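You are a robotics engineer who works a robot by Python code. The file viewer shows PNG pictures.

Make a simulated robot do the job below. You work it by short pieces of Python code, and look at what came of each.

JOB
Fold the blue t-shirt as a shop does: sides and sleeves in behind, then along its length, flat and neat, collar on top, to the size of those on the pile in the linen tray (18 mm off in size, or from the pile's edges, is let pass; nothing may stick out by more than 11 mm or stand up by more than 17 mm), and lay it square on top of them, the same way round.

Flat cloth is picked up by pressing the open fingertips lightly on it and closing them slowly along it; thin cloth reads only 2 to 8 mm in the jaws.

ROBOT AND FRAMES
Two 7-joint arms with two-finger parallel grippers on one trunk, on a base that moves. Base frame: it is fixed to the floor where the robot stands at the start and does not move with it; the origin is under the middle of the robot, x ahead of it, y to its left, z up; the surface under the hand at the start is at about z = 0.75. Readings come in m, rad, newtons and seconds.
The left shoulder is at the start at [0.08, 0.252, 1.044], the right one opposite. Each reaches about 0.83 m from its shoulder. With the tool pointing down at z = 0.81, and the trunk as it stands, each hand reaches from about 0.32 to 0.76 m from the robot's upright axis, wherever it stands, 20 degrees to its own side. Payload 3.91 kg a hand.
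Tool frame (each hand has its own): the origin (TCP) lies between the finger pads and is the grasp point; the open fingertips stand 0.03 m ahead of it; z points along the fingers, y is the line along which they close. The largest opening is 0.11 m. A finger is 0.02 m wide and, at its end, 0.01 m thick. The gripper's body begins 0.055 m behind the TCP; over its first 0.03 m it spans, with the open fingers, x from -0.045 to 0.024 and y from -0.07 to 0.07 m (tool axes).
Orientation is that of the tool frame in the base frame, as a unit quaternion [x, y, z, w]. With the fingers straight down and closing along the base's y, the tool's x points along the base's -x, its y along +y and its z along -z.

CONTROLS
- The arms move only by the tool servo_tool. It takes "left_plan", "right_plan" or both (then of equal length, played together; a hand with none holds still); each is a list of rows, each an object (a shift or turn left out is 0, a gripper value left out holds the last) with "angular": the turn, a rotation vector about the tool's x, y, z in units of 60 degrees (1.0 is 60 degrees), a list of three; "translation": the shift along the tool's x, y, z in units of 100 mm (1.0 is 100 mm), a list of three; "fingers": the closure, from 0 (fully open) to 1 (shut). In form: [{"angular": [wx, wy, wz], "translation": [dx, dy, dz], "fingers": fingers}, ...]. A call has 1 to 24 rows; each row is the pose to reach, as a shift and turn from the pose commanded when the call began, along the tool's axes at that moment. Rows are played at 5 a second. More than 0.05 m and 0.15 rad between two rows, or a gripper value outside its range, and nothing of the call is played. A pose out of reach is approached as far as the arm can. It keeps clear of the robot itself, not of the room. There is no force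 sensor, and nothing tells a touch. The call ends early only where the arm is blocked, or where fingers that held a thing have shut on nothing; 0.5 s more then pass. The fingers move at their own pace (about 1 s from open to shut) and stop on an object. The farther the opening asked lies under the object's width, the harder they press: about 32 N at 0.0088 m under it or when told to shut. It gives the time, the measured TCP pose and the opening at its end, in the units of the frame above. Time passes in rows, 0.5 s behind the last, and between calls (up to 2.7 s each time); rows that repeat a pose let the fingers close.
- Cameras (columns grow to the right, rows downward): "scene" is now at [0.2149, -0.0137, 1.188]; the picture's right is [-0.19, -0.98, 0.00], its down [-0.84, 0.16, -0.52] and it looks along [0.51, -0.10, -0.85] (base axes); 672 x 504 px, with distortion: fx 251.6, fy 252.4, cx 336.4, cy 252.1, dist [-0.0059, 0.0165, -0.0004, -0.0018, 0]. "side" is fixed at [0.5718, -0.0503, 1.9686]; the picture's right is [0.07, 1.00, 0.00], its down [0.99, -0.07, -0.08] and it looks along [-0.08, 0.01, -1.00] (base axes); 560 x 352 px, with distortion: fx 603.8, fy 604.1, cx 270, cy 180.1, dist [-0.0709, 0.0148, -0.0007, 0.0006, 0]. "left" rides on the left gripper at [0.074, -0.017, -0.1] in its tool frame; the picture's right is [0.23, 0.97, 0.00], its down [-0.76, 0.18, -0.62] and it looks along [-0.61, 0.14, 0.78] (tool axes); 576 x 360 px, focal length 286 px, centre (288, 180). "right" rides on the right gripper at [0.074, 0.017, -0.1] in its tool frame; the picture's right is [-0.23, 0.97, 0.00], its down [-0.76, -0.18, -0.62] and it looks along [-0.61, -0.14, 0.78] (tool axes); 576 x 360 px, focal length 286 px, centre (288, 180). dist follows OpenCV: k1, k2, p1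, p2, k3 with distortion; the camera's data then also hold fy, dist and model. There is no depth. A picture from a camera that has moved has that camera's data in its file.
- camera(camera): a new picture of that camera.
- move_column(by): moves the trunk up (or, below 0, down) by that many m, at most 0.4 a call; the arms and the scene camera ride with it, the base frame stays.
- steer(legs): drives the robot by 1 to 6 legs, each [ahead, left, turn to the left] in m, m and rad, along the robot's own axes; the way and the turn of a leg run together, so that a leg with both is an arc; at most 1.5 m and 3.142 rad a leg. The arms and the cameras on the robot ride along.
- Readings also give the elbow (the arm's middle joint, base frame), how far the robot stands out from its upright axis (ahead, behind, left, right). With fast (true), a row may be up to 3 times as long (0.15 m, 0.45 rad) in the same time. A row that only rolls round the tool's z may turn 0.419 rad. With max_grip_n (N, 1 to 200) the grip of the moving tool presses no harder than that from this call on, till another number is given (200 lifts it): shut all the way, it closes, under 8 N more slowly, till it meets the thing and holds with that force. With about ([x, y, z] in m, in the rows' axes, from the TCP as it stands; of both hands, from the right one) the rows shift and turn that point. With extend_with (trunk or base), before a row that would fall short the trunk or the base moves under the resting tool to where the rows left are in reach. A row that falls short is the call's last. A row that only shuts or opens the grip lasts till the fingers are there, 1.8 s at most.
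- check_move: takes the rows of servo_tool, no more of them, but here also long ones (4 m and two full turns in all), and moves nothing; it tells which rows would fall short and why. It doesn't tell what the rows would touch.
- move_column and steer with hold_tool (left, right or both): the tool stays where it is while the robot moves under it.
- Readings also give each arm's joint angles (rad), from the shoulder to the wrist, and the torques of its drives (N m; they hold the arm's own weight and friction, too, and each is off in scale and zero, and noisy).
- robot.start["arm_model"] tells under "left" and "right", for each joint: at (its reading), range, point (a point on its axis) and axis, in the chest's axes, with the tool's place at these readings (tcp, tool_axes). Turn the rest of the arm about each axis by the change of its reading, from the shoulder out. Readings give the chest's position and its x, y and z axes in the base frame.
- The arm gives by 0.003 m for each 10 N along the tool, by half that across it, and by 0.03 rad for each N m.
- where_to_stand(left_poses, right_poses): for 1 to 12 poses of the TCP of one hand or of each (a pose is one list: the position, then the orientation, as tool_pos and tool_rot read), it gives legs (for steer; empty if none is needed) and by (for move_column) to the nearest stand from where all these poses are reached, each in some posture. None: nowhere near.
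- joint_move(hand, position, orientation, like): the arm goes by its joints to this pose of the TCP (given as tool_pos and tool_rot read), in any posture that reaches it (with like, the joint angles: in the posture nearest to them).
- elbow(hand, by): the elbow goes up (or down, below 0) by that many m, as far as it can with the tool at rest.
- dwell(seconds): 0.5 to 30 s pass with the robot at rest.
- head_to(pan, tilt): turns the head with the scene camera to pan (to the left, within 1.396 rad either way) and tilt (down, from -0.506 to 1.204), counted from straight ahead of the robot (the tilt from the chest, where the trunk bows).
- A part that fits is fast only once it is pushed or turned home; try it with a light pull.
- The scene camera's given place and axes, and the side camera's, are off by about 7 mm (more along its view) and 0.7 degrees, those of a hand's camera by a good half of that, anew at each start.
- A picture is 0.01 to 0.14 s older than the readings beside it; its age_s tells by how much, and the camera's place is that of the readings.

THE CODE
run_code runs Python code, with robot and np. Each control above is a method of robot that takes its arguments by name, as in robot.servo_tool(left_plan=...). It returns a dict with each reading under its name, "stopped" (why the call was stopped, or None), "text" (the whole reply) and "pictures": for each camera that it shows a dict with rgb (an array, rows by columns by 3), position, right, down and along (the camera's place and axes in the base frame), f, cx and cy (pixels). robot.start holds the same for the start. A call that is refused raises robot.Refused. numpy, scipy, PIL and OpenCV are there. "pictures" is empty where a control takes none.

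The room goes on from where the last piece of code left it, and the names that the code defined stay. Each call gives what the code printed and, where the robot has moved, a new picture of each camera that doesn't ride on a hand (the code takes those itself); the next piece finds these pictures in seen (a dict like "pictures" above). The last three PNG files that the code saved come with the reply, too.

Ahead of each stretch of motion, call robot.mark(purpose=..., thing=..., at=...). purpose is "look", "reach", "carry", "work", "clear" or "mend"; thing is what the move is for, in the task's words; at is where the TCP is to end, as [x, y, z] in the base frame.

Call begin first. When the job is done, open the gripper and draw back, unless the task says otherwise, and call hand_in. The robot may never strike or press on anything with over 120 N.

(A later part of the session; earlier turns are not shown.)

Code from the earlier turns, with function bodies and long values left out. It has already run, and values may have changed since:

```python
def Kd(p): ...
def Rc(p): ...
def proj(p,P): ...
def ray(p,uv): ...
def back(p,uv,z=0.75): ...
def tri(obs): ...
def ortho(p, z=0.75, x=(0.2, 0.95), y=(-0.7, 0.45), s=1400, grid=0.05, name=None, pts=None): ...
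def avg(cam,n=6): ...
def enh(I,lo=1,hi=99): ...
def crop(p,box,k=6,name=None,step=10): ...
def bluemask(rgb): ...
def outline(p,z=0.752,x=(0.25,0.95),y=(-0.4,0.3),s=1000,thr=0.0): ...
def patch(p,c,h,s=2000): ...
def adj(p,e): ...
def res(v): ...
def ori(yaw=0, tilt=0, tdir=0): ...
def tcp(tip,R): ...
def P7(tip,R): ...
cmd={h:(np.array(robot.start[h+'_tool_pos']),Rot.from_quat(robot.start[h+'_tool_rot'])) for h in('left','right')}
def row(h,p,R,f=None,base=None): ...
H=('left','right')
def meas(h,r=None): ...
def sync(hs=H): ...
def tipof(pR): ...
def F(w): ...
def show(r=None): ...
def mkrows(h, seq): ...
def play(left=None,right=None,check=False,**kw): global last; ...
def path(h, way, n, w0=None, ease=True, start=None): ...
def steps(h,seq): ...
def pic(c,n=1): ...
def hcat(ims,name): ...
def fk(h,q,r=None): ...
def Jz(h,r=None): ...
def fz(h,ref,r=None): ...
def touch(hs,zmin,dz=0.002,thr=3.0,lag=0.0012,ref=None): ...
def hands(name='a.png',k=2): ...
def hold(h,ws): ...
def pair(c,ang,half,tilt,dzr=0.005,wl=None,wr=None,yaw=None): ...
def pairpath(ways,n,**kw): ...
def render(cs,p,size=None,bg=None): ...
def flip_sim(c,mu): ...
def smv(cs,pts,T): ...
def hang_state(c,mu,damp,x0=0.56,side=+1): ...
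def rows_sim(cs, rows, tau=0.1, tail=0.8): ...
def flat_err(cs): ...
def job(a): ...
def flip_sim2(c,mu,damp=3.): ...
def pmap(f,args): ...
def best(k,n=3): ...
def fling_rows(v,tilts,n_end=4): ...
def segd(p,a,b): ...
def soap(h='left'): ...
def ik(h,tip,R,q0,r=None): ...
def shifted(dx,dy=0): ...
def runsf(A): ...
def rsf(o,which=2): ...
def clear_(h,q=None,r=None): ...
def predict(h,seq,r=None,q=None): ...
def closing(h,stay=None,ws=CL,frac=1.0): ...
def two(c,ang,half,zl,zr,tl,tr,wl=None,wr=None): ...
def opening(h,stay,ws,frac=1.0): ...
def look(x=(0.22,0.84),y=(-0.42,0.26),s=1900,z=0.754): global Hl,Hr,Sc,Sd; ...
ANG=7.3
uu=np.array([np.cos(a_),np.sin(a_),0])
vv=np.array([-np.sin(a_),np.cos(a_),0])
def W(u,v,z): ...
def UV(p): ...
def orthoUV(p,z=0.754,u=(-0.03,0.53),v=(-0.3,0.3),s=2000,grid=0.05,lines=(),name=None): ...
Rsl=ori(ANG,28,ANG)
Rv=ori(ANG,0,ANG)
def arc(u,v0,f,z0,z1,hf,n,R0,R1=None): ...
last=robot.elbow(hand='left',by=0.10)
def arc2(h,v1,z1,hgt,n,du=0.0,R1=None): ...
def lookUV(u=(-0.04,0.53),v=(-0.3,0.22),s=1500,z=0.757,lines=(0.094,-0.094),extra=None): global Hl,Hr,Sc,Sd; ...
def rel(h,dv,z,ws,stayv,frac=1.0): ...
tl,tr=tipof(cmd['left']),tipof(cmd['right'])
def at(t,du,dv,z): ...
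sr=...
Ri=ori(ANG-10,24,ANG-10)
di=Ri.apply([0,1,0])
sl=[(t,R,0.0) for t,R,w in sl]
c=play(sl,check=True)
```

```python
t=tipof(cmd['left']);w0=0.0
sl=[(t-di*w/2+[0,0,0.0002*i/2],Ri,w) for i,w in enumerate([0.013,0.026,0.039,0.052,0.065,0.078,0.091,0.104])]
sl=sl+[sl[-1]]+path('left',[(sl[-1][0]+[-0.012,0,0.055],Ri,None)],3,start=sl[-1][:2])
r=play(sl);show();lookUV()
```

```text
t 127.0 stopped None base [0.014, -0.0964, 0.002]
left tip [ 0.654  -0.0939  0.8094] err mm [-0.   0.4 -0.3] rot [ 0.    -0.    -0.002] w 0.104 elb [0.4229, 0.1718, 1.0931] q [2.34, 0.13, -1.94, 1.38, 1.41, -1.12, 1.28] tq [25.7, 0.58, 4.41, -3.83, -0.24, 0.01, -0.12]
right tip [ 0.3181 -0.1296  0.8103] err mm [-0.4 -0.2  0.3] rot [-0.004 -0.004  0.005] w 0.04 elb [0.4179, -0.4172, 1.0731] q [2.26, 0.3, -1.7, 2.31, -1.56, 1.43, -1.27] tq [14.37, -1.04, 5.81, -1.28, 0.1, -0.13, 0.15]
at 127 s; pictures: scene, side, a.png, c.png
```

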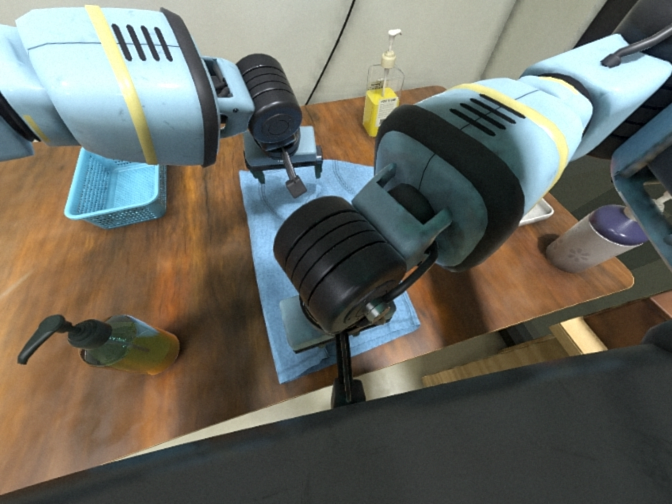

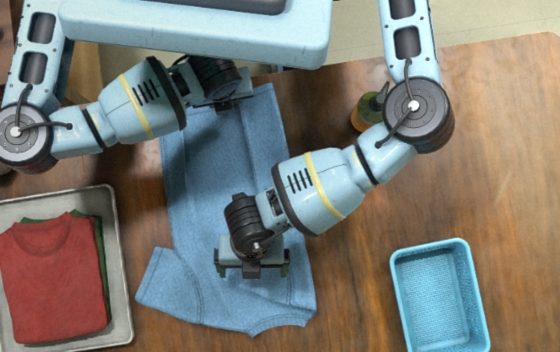

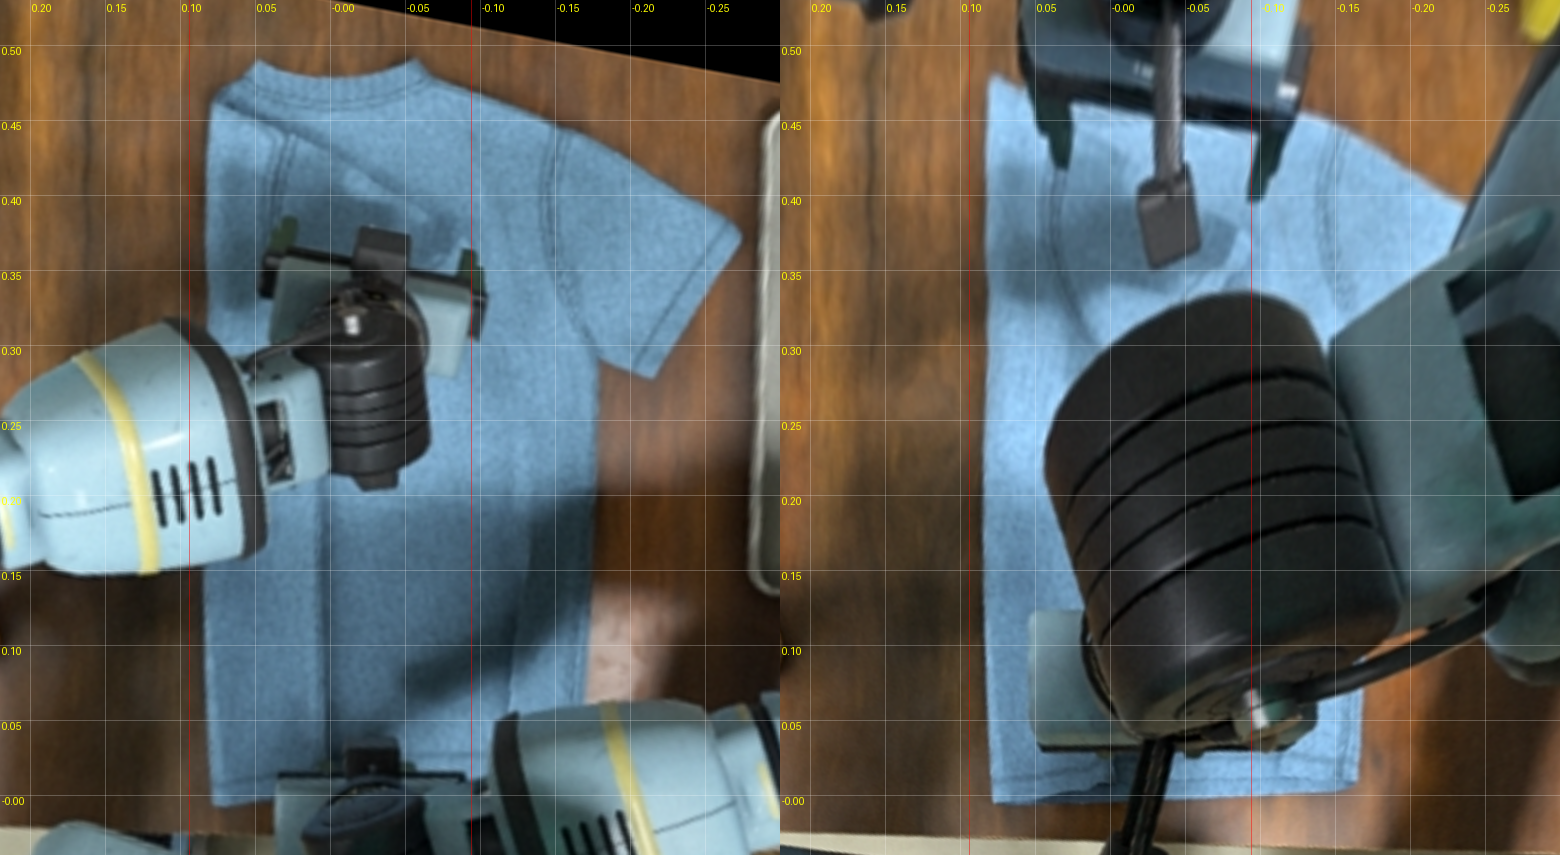

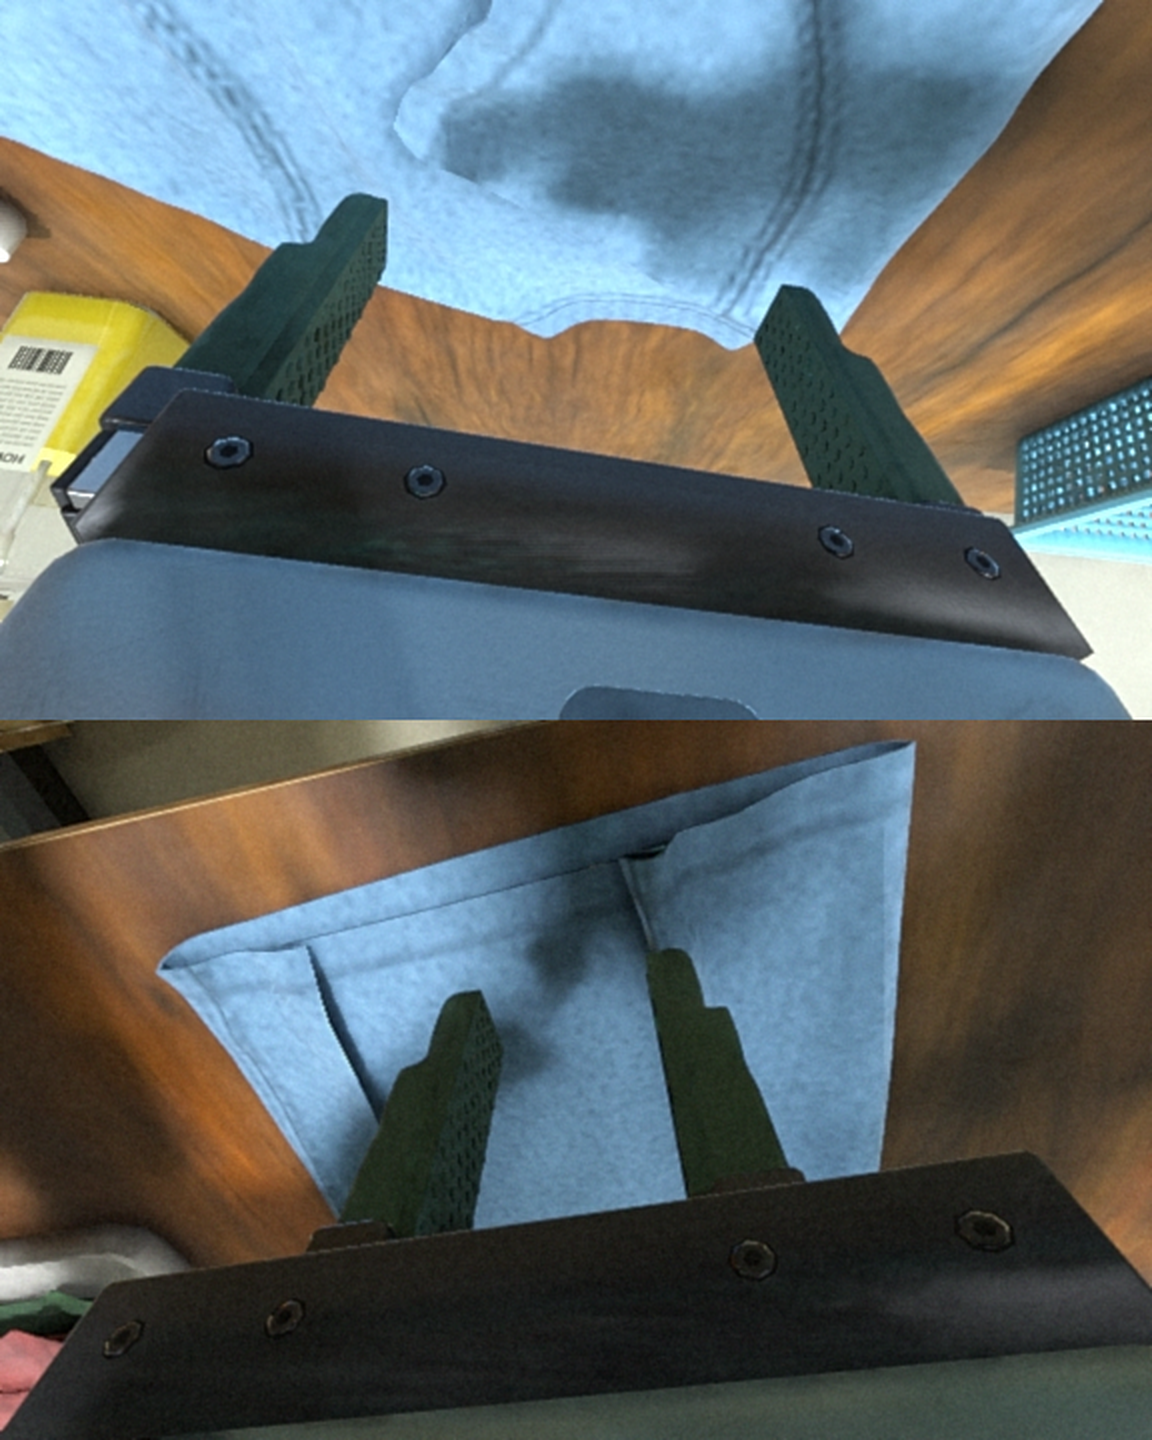

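```python
robot.mark(purpose='reach',thing='right sleeve and right hem corner of the blue t-shirt',at=[0.68,-0.30,0.785])
Rsr=ori(ANG,20,ANG)
sr=path('right',[([0.42,-0.25,0.84],ori(ANG,5,ANG),0.038),([0.62,-0.30,0.82],Rsr,0.034),(W(0.372,-0.242,0.778),Rsr,0.034)],16)
sl=path('left',[([0.60,-0.07,0.83],ori(ANG,18,ANG),0.08),([0.45,-0.12,0.83],ori(ANG,6,ANG),0.05),(W(0.04,-0.135,0.80),Rv,0.032),(W(0.02,-0.146,0.776),Rv,0.032)],16)
sl=[(tipof(cmd['left']),cmd['left'][1],0.104)]*3+sl
def segseg(a,b,c,d):
    t=np.linspace(0,1,15)[:,None];return min(segd(p,c,d) for p in a+(b-a)*t)
def armgap(sl,sr):
    n=max(len(sl),len(sr));sl=list(sl)+[sl[-1]]*(n-len(sl));sr=list(sr)+[sr[-1]]*(n-len(sr));q={h:last[h+'_joint angles'] for h in H};out=[]
    for a,b in zip(sl,sr):
        S={}
        for h,w in zip(H,(a,b)):
            q[h],e=ik(h,w[0],w[1],q[h]);T,TA,pts,axs=fk(h,q[h]);S[h]=[(pts[1],pts[3]),(pts[3],pts[5]),(pts[5],T)]
        out.append(round(min(segseg(*x,*y) for x in S['left'] for y in S['right']),3))
    return np.array(out)
print(steps('left',sl),steps('right',sr),predict('left',sl),predict('right',sr),armgap(sl,sr));c=play(sl,sr,check=True)
```

```text
(np.float64(0.034), 0.068) (np.float64(0.037), 0.045) (array([0.151, 0.151, 0.151, 0.155, 0.16 , 0.165, 0.167, 0.17 , 0.171,
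       0.171, 0.171, 0.171, 0.17 , 0.17 , 0.17 , 0.171, 0.172, 0.172,
       0.171]), array([0.401, 0.034, 1.084]), array([ 2.31, -0.29, -1.82,  1.67,  1.7 , -1.27,  2.05]), np.float64(0.0)) (array([0.221, 0.206, 0.191, 0.179, 0.171, 0.167, 0.164, 0.162, 0.158,
       0.154, 0.149, 0.146, 0.143, 0.141, 0.14 , 0.141]), array([ 0.384, -0.51 ,  1.036]), array([ 2.15,  0.6 , -1.74,  1.41, -1.78,  1.14, -2.39]), np.float64(0.0)) [0.237 0.239 0.239 0.233 0.228 0.221 0.212 0.203 0.197 0.198 0.205 0.215
 0.226 0.235 0.236 0.234 0.22  0.209 0.202]
every row is in reach
at 127 s; pictures: scene, side
```

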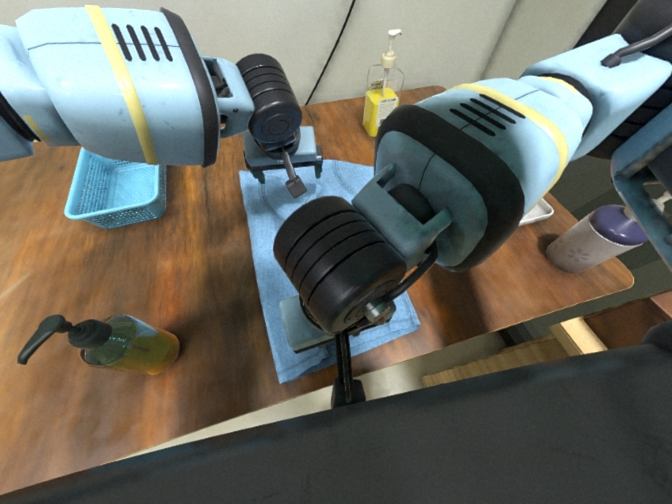

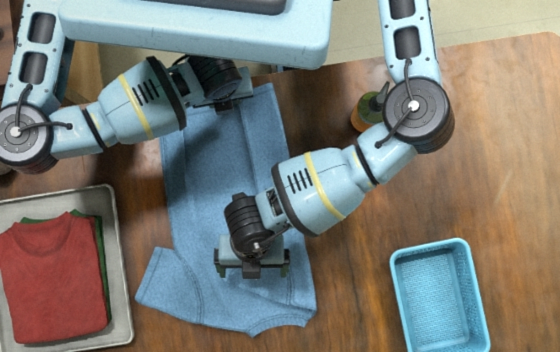

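```python
r=play(sl,sr);show();print([clear_(h) for h in H]);Hl,Hr=hands('c.png')
hcat([orthoUV(Hl,u=(-0.04,0.11),v=(-0.21,-0.06),s=4000,grid=0.01),orthoUV(Hr,u=(0.3,0.45),v=(-0.32,-0.17),s=4000,grid=0.01)],'a.png')
Sd=pic('side',3);orthoUV(Sd,0.757,(-0.04,0.53),(-0.3,0.15),2000,0.05,(0.083,-0.11),'b.png')
```

```text
t 131.7 stopped None base [0.014, -0.0964, 0.002]
left tip [ 0.3293 -0.2524  0.7759] err mm [ 0.8 -0.1 -0.1] rot [ 0.    -0.004  0.003] w 0.0317 elb [0.4068, 0.045, 1.0191] q [2.09, -0.25, -1.66, 1.67, 1.49, -1.5, 2.06] tq [17.49, -1.7, 4.68, -0.43, 0.12, 0.02, -0.11]
right tip [ 0.6901 -0.3027  0.7778] err mm [ 0.2 -0.  -0.2] rot [ 0.004 -0.003  0.003] w 0.0339 elb [0.384, -0.5108, 1.037] q [2.15, 0.6, -1.75, 1.41, -1.78, 1.12, -2.39] tq [21.27, -1.1, 7.3, -1.32, -0.07, -0.42, 0.17]
[np.float64(0.132), np.float64(0.142)]
at 132 s; pictures: scene, side, c.png, a.png, b.png
```

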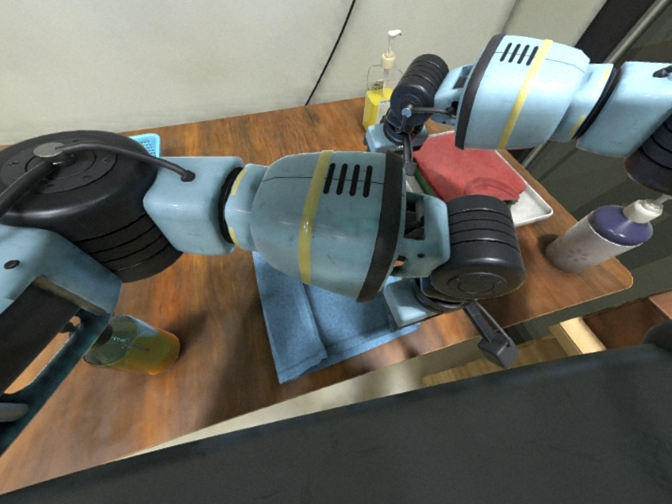

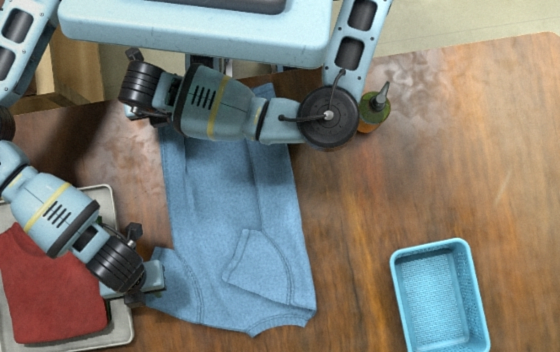

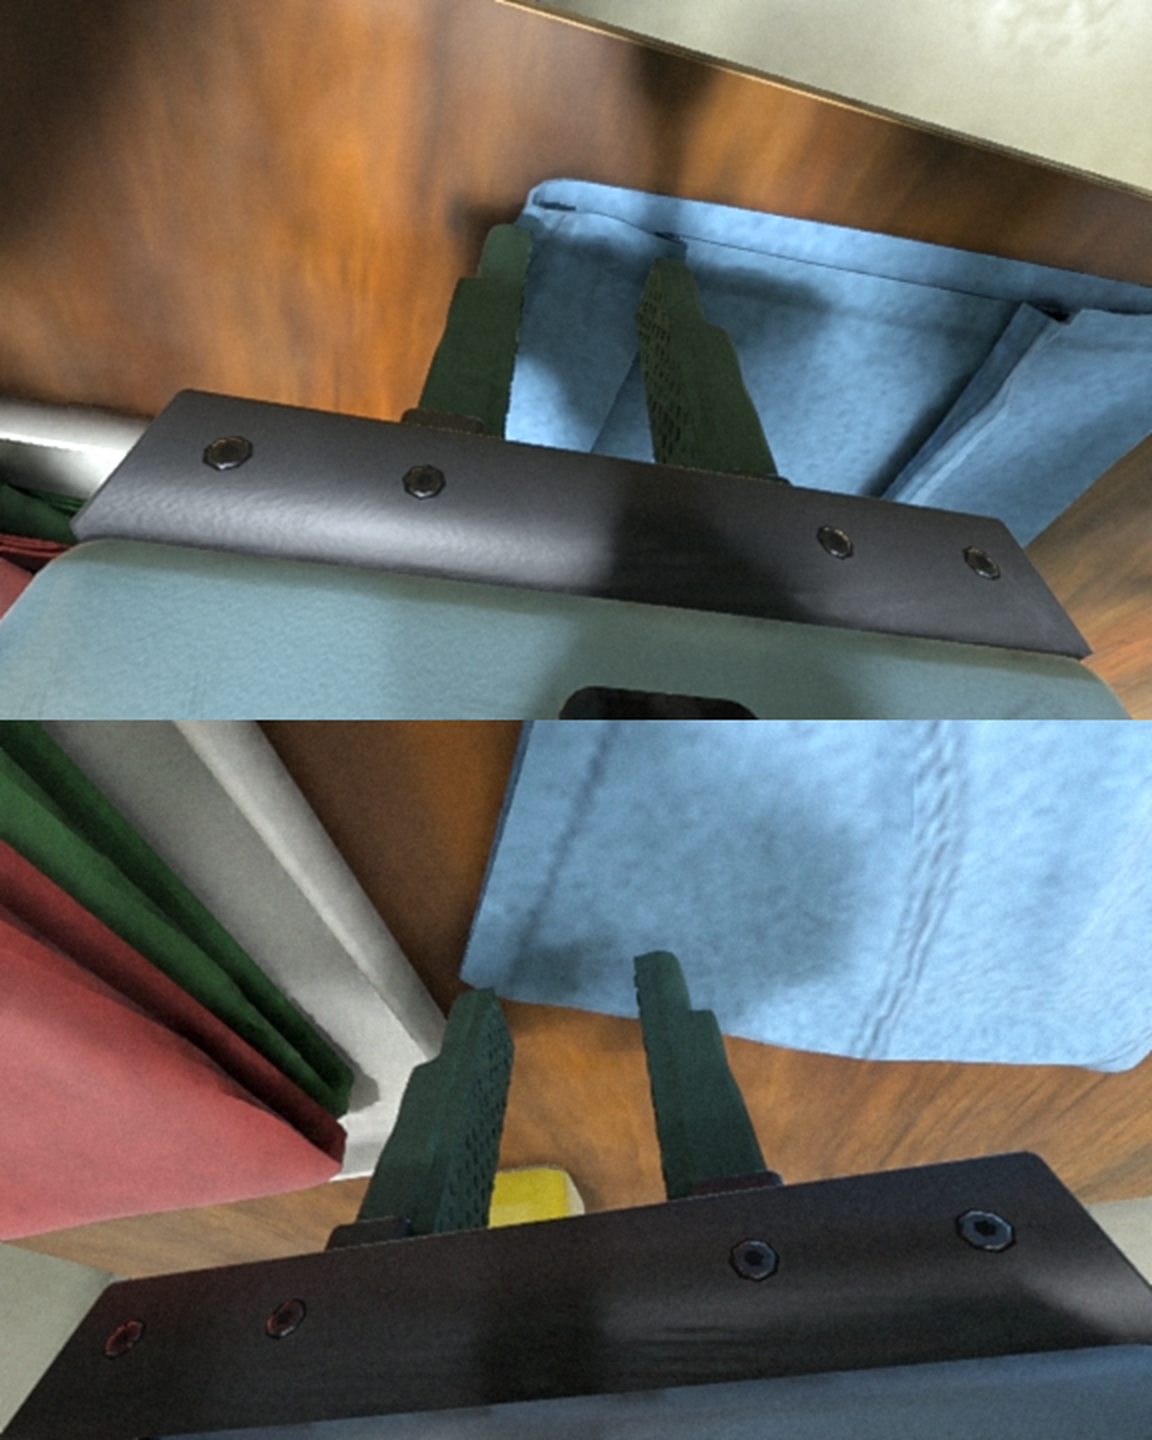

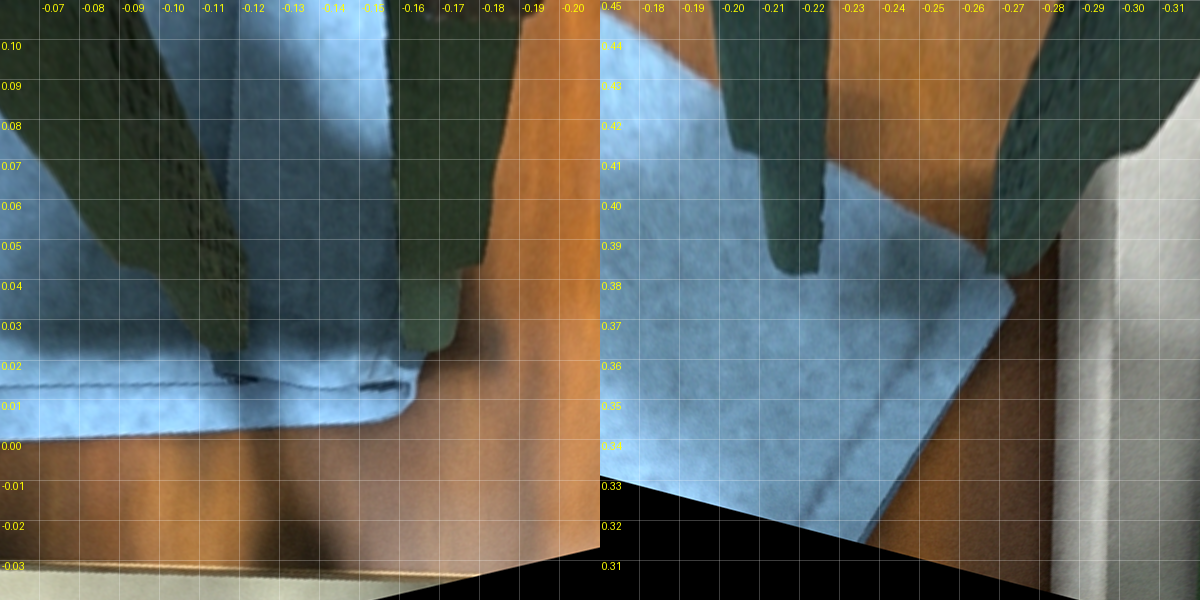

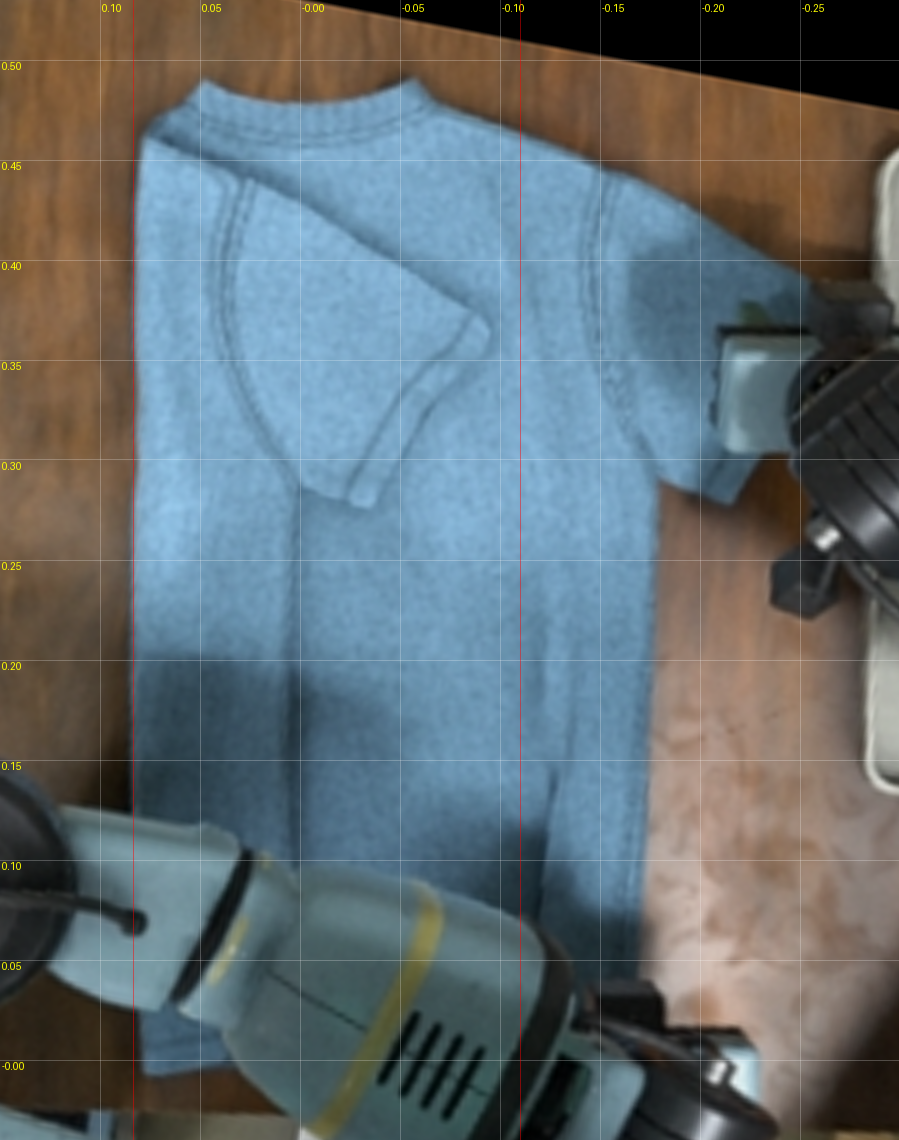

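```python
r=play(path('left',[(W(0.026,-0.142,0.754),Rv,None)],3),path('right',[(W(0.377,-0.243,0.762),Rsr,None)],3));ref=last
touch(H,0.742)
sl=closing('left',vv,[0.026,0.020,0.013,0.0,0.0]);sr=closing('right',vv,[0.027,0.020,0.013,0.0,0.0])
r=play(sl,sr);show();print([UV(tipof(meas(h))) for h in H]);Hl,Hr=hands('c.png')
```

```text
left z 0.7520 lag 0.4 mm  F 0.3
right z 0.7600 lag 0.1 mm  F -0.4
left z 0.7500 lag 1.6 mm  F 3.9
right z 0.7580 lag 1.0 mm  F 1.1
right z 0.7560 lag 2.7 mm  F 5.1
t 135.2 stopped None base [0.014, -0.0965, 0.002]
left tip [ 0.3325 -0.2352  0.7517] err mm [ 0.5 -1.3  1.7] rot [-0.004  0.002  0.003] w 0.0038 elb [0.4119, 0.0631, 1.0041] q [2.05, -0.2, -1.7, 1.72, 1.45, -1.47, 2.06] tq [16.82, -1.09, 3.57, -0.35, 0.28, -0.32, -0.16]
right tip [ 0.6932 -0.2891  0.7585] err mm [ 0.2 -0.9  2.5] rot [ 0.    -0.004  0.001] w 0.0022 elb [0.39, -0.497, 1.027] q [2.12, 0.56, -1.75, 1.37, -1.81, 1.1, -2.37] tq [17.53, -2.02, 5.7, -0.91, 0.37, -0.32, 0.22]
[array([ 0.0263, -0.1296]), array([ 0.3772, -0.2289])]
at 135 s; pictures: scene, side, c.png
```

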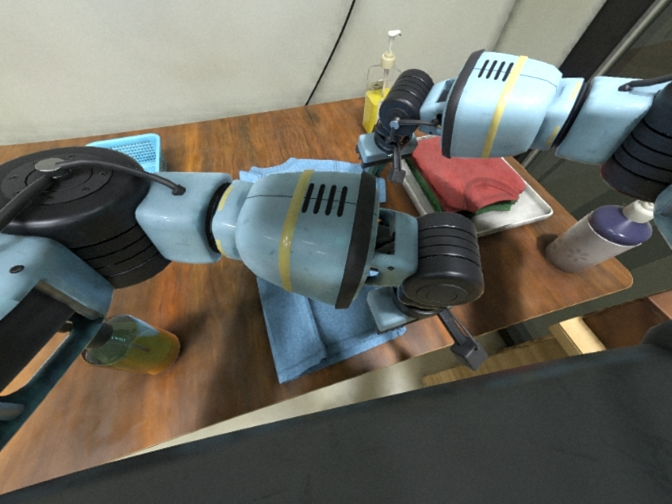

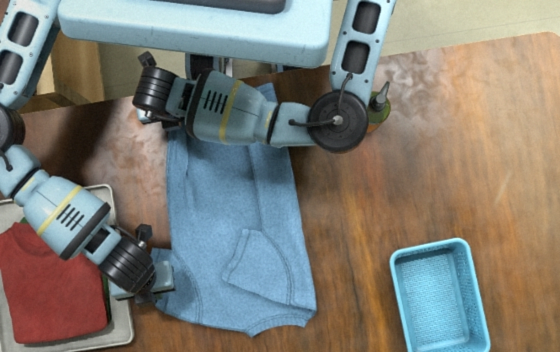

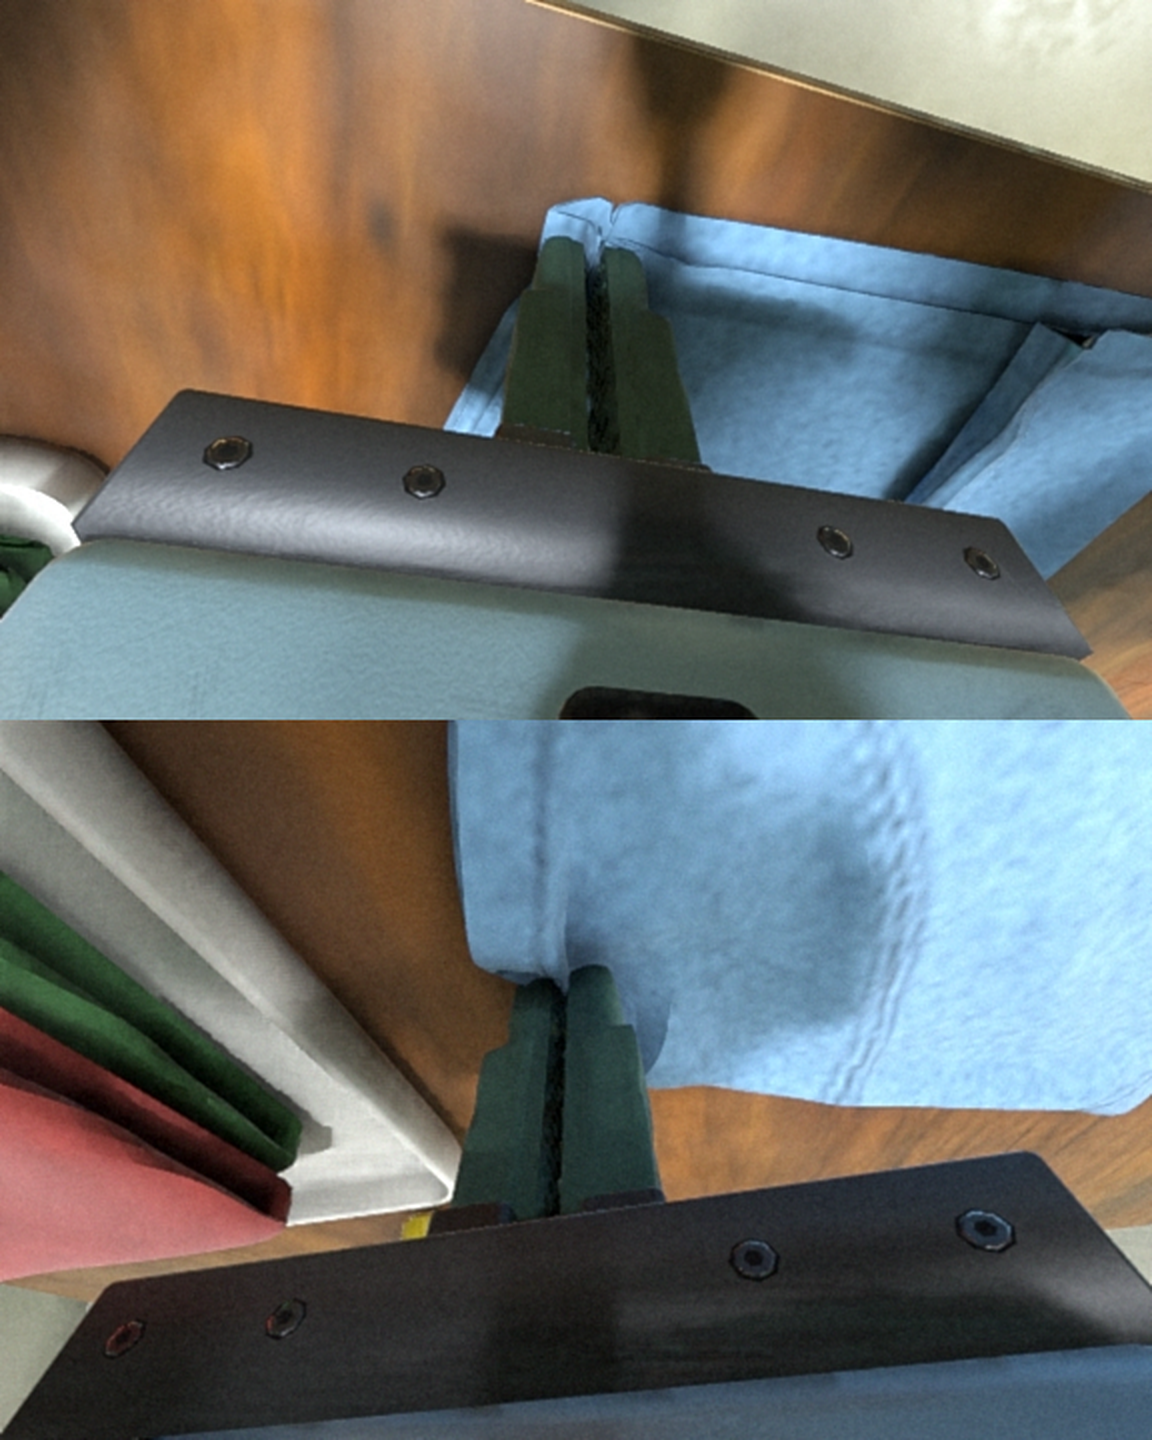

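```python
robot.mark(purpose='work',thing='right side and sleeve of the blue t-shirt',at=[0.655,-0.075,0.805])
last=robot.elbow(hand='left',by=0.07);print(last['stopped'],last['left_elbow'])
sr=arc2('right',-0.012,0.777,0.085,15);sl=arc2('left',-0.099,0.768,0.016,15)
print(steps('right',sr),predict('left',sl)[0].min(),armgap(sl,sr).min());c=play(sl,sr,check=True)
if 'every row' in c['text']:
    r=play(sl,sr);show();lookUV(lines=(0.083,-0.112))
    hcat([orthoUV(Hl,0.758,u=(-0.04,0.21),v=(-0.18,0.04),s=3500,grid=0.02,lines=(-0.112,)),orthoUV(Hr,0.758,u=(0.28,0.53),v=(-0.15,0.1),s=3500,grid=0.02,lines=(-0.112,))],'b.png')
```

```text
None [0.4121, 0.0549, 1.05]
(np.float64(0.028), 0.0) 0.145 0.145
every row is in reach
t 139.8 stopped None base [0.014, -0.0964, 0.002]
left tip [ 0.3296 -0.2048  0.7681] err mm [0.9 0.1 0.1] rot [-0.002  0.002  0.003] w 0.0038 elb [0.419, 0.0819, 1.061] q [2.23, -0.14, -1.79, 1.84, 1.58, -1.33, 2.1] tq [17.67, 0.72, 4.45, -1.45, 0.25, 0.01, -0.08]
right tip [ 0.6651 -0.0741  0.777 ] err mm [-0.4 -0.2  0. ] rot [0.003 0.003 0.003] w 0.0022 elb [0.4258, -0.3411, 1.0341] q [2.14, 0.07, -1.75, 1.17, -1.82, 1.21, -2.09] tq [21.68, -0.85, 6.67, -1.93, -0.04, -0.29, 0.13]
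at 140 s; pictures: scene, side, a.png, c.png, b.png
```

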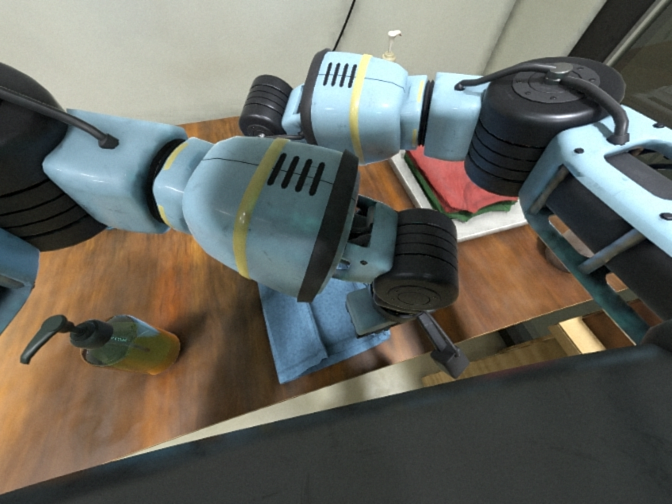

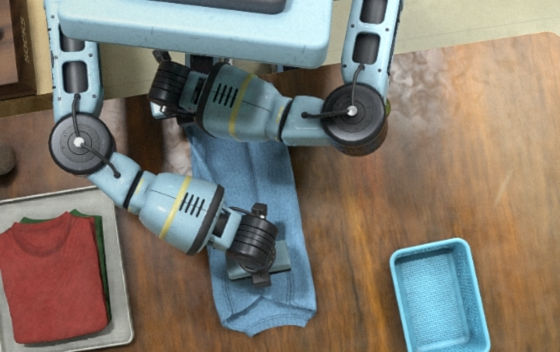

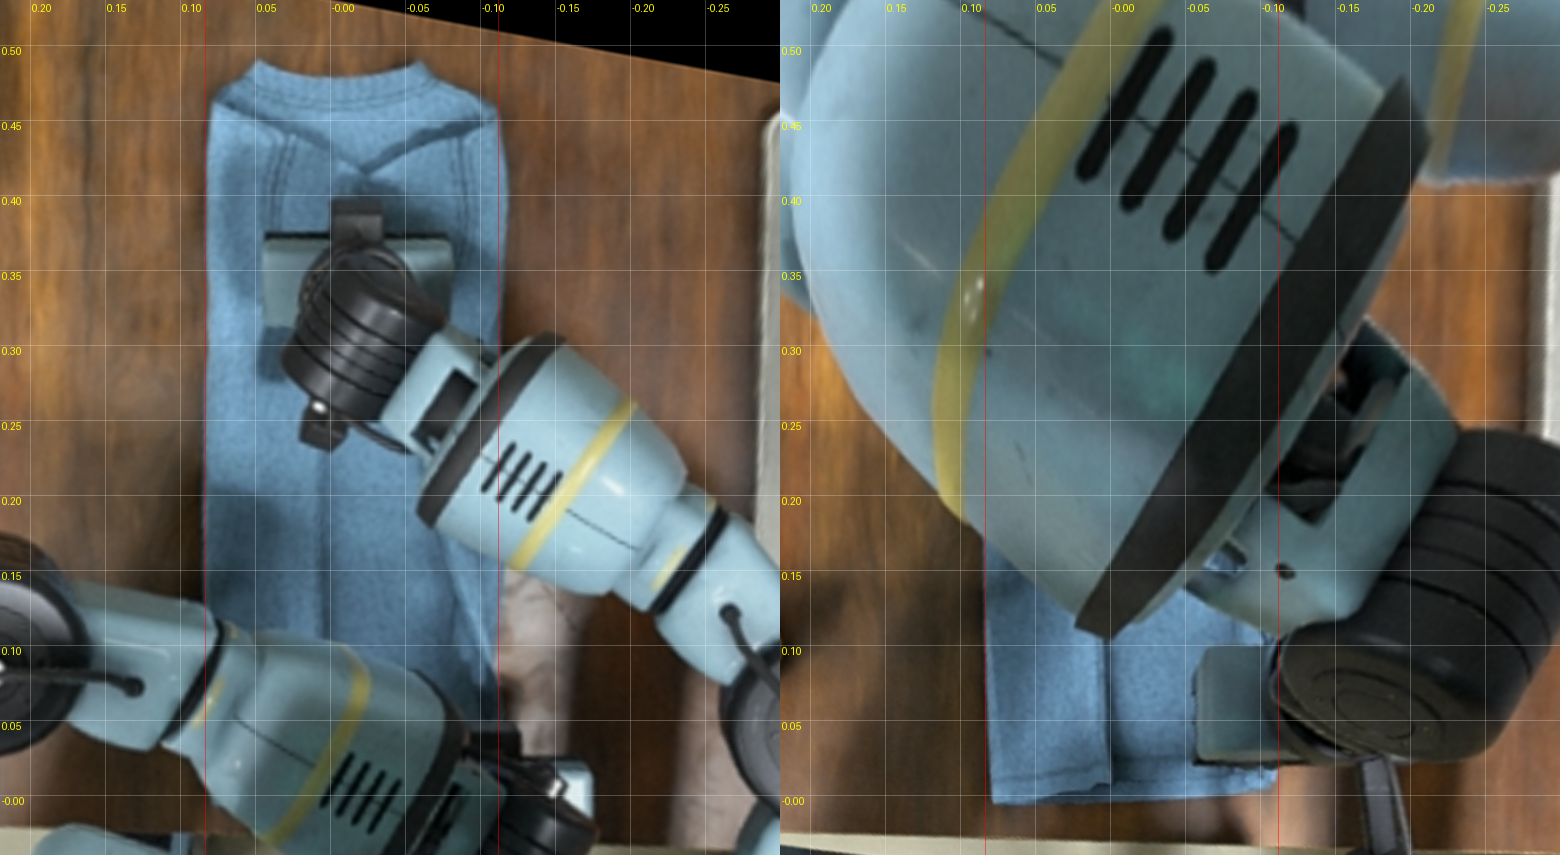

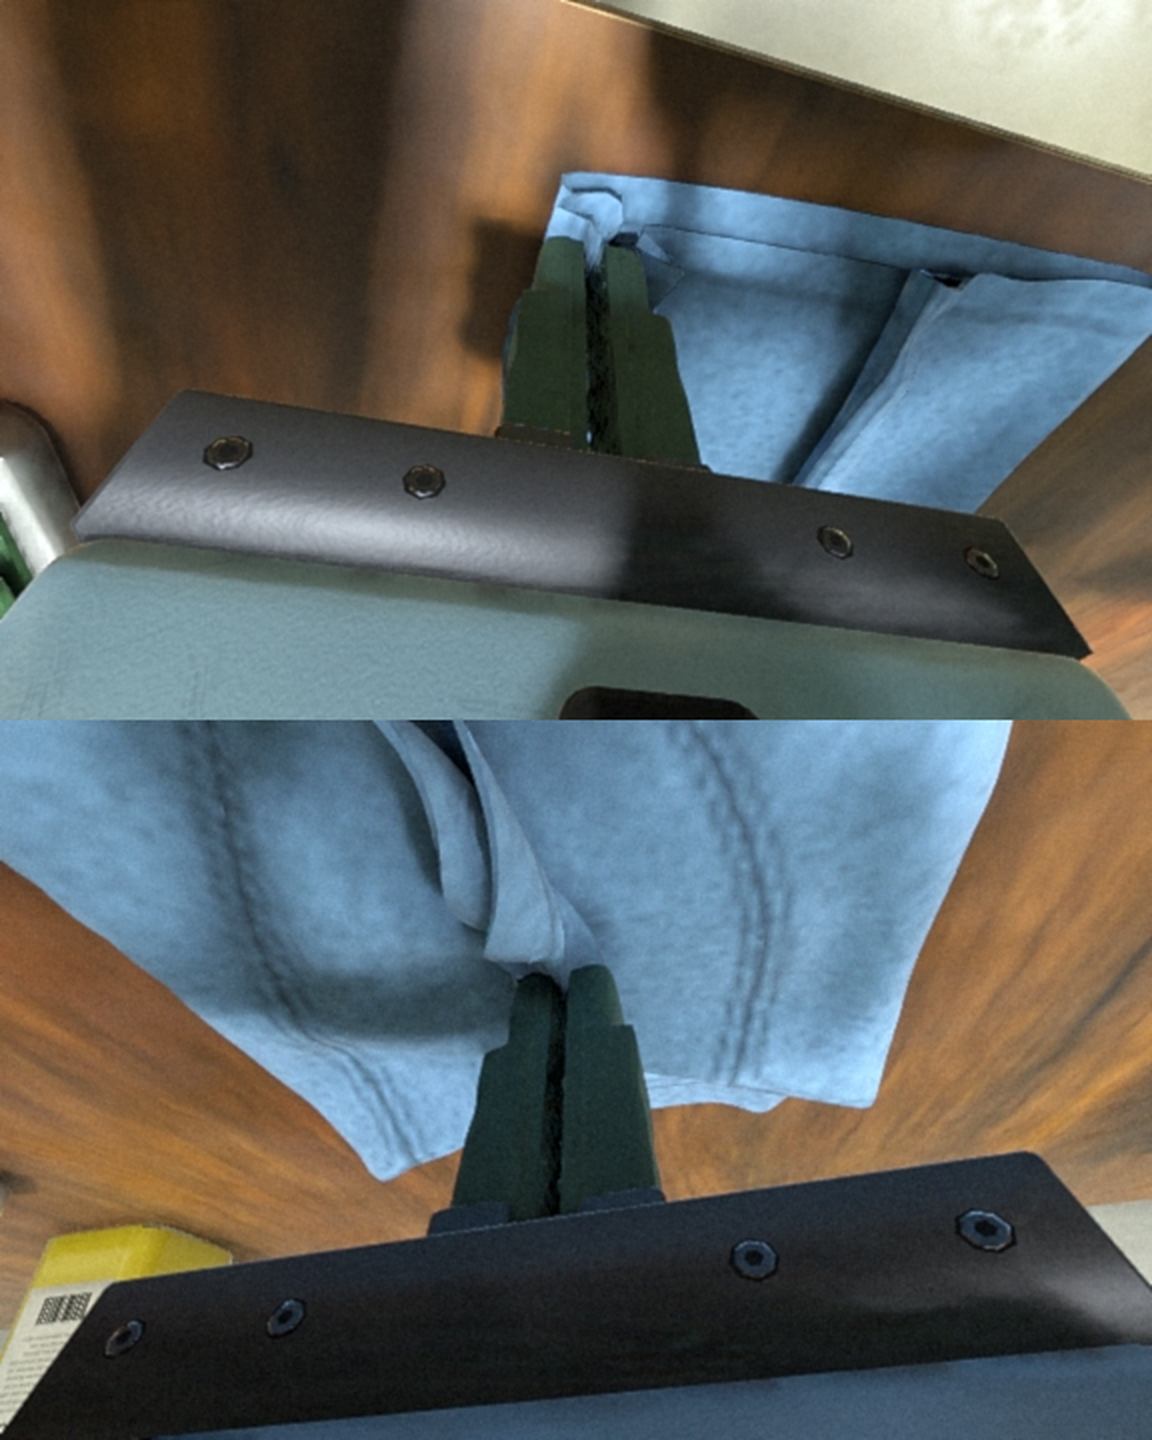

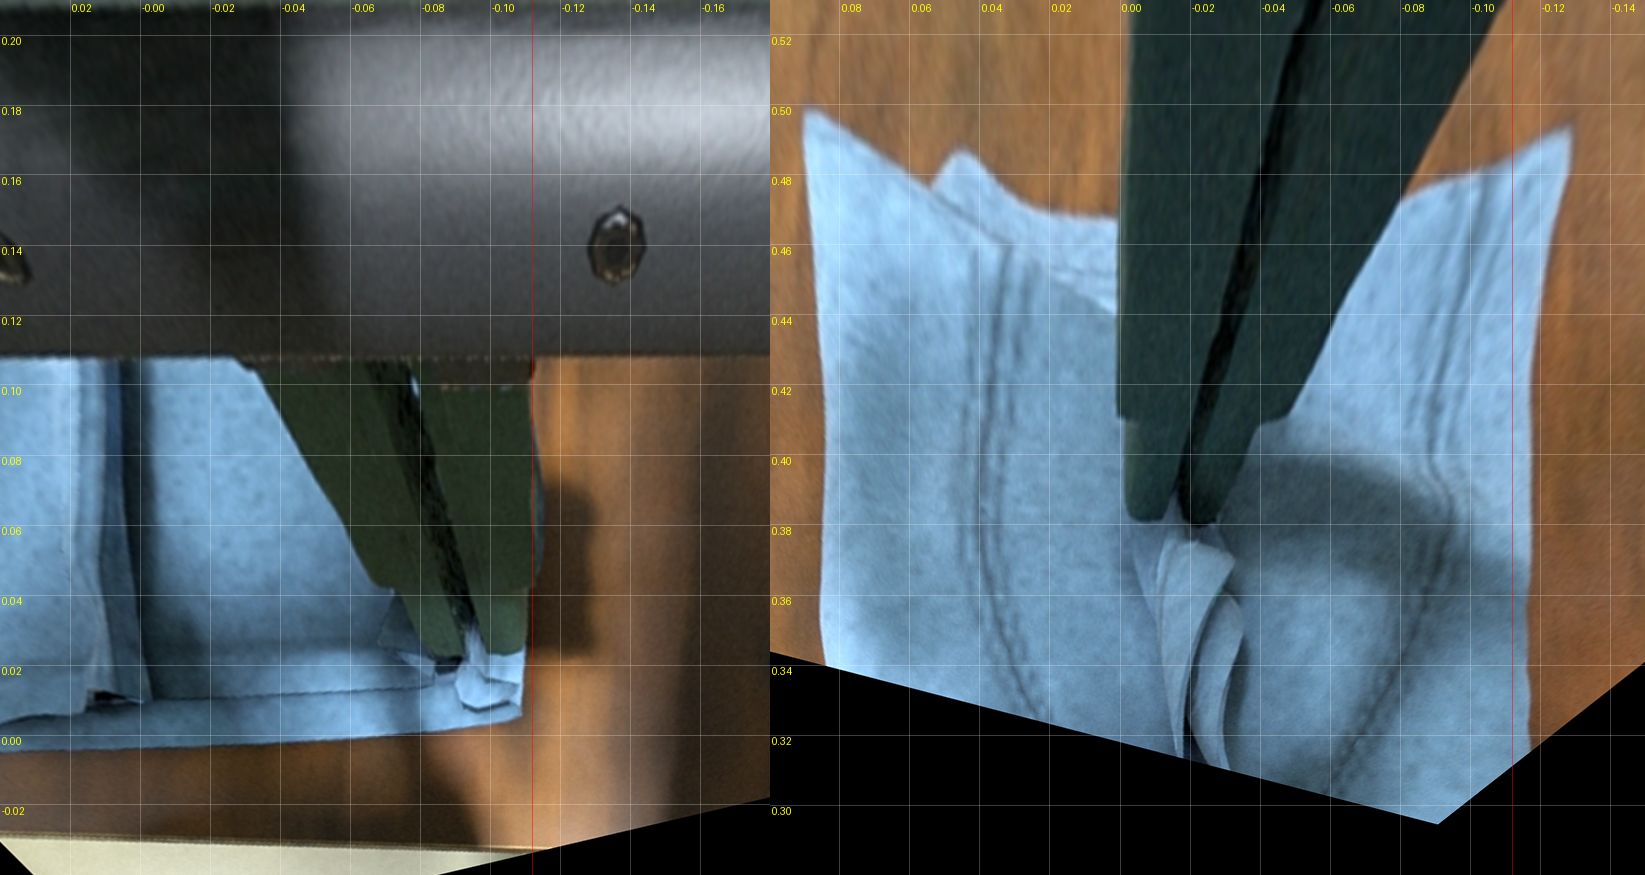

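```python
sr=rel('right',0.002,0.768,[0.014,0.026,0.04],-1);sl=rel('left',0.0,0.762,[0.014,0.026,0.04],-1)
tr,tl=sr[-1][0],sl[-1][0]
sr+=path('right',[(at(tr,0,0.012,0.7655),Rsr,None),(at(tr,0,0.058,0.765),Rsr,None),(at(tr,0,0.07,0.778),Rsr,None),(at(tr,0.01,0.065,0.82),Rsr,None)],10,ease=False,start=sr[-1][:2])
sl+=path('left',[(at(tl,0,0.01,0.7595),Rv,None),(at(tl,0,0.04,0.759),Rv,None),(at(tl,0,0.052,0.772),Rv,None),(at(tl,0,0.06,0.82),Rv,None)],10,ease=False,start=sl[-1][:2])
print(predict('left',sl)[0].min(),armgap(sl,sr).min());c=play(sl,sr,check=True)
if 'every row' in c['text']:
    r=play(sl,sr);show();lookUV(lines=(0.083,-0.112))
```

```text
0.135 0.141
every row is in reach
t 143.5 stopped None base [0.014, -0.0964, 0.002]
left tip [ 0.3192 -0.1265  0.8198] err mm [ 0.5  1.  -0.2] rot [-0.002  0.002  0.003] w 0.0403 elb [0.422, 0.1582, 1.101] q [2.34, 0.09, -1.72, 2.13, 1.66, -1.36, 2.15] tq [18.18, -0.26, 4.22, -2.43, 0.24, -0.01, -0.06]
right tip [0.6642 0.0125 0.8209] err mm [-0.4  0.   0.9] rot [-0.    -0.001  0.003] w 0.04 elb [0.4121, -0.249, 1.0479] q [2.18, -0.21, -1.69, 0.85, -1.76, 1.29, -2.16] tq [21.56, -0.6, 5.3, -1.75, -0.03, -0.27, 0.17]
at 143 s; pictures: scene, side, a.png, c.png
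```

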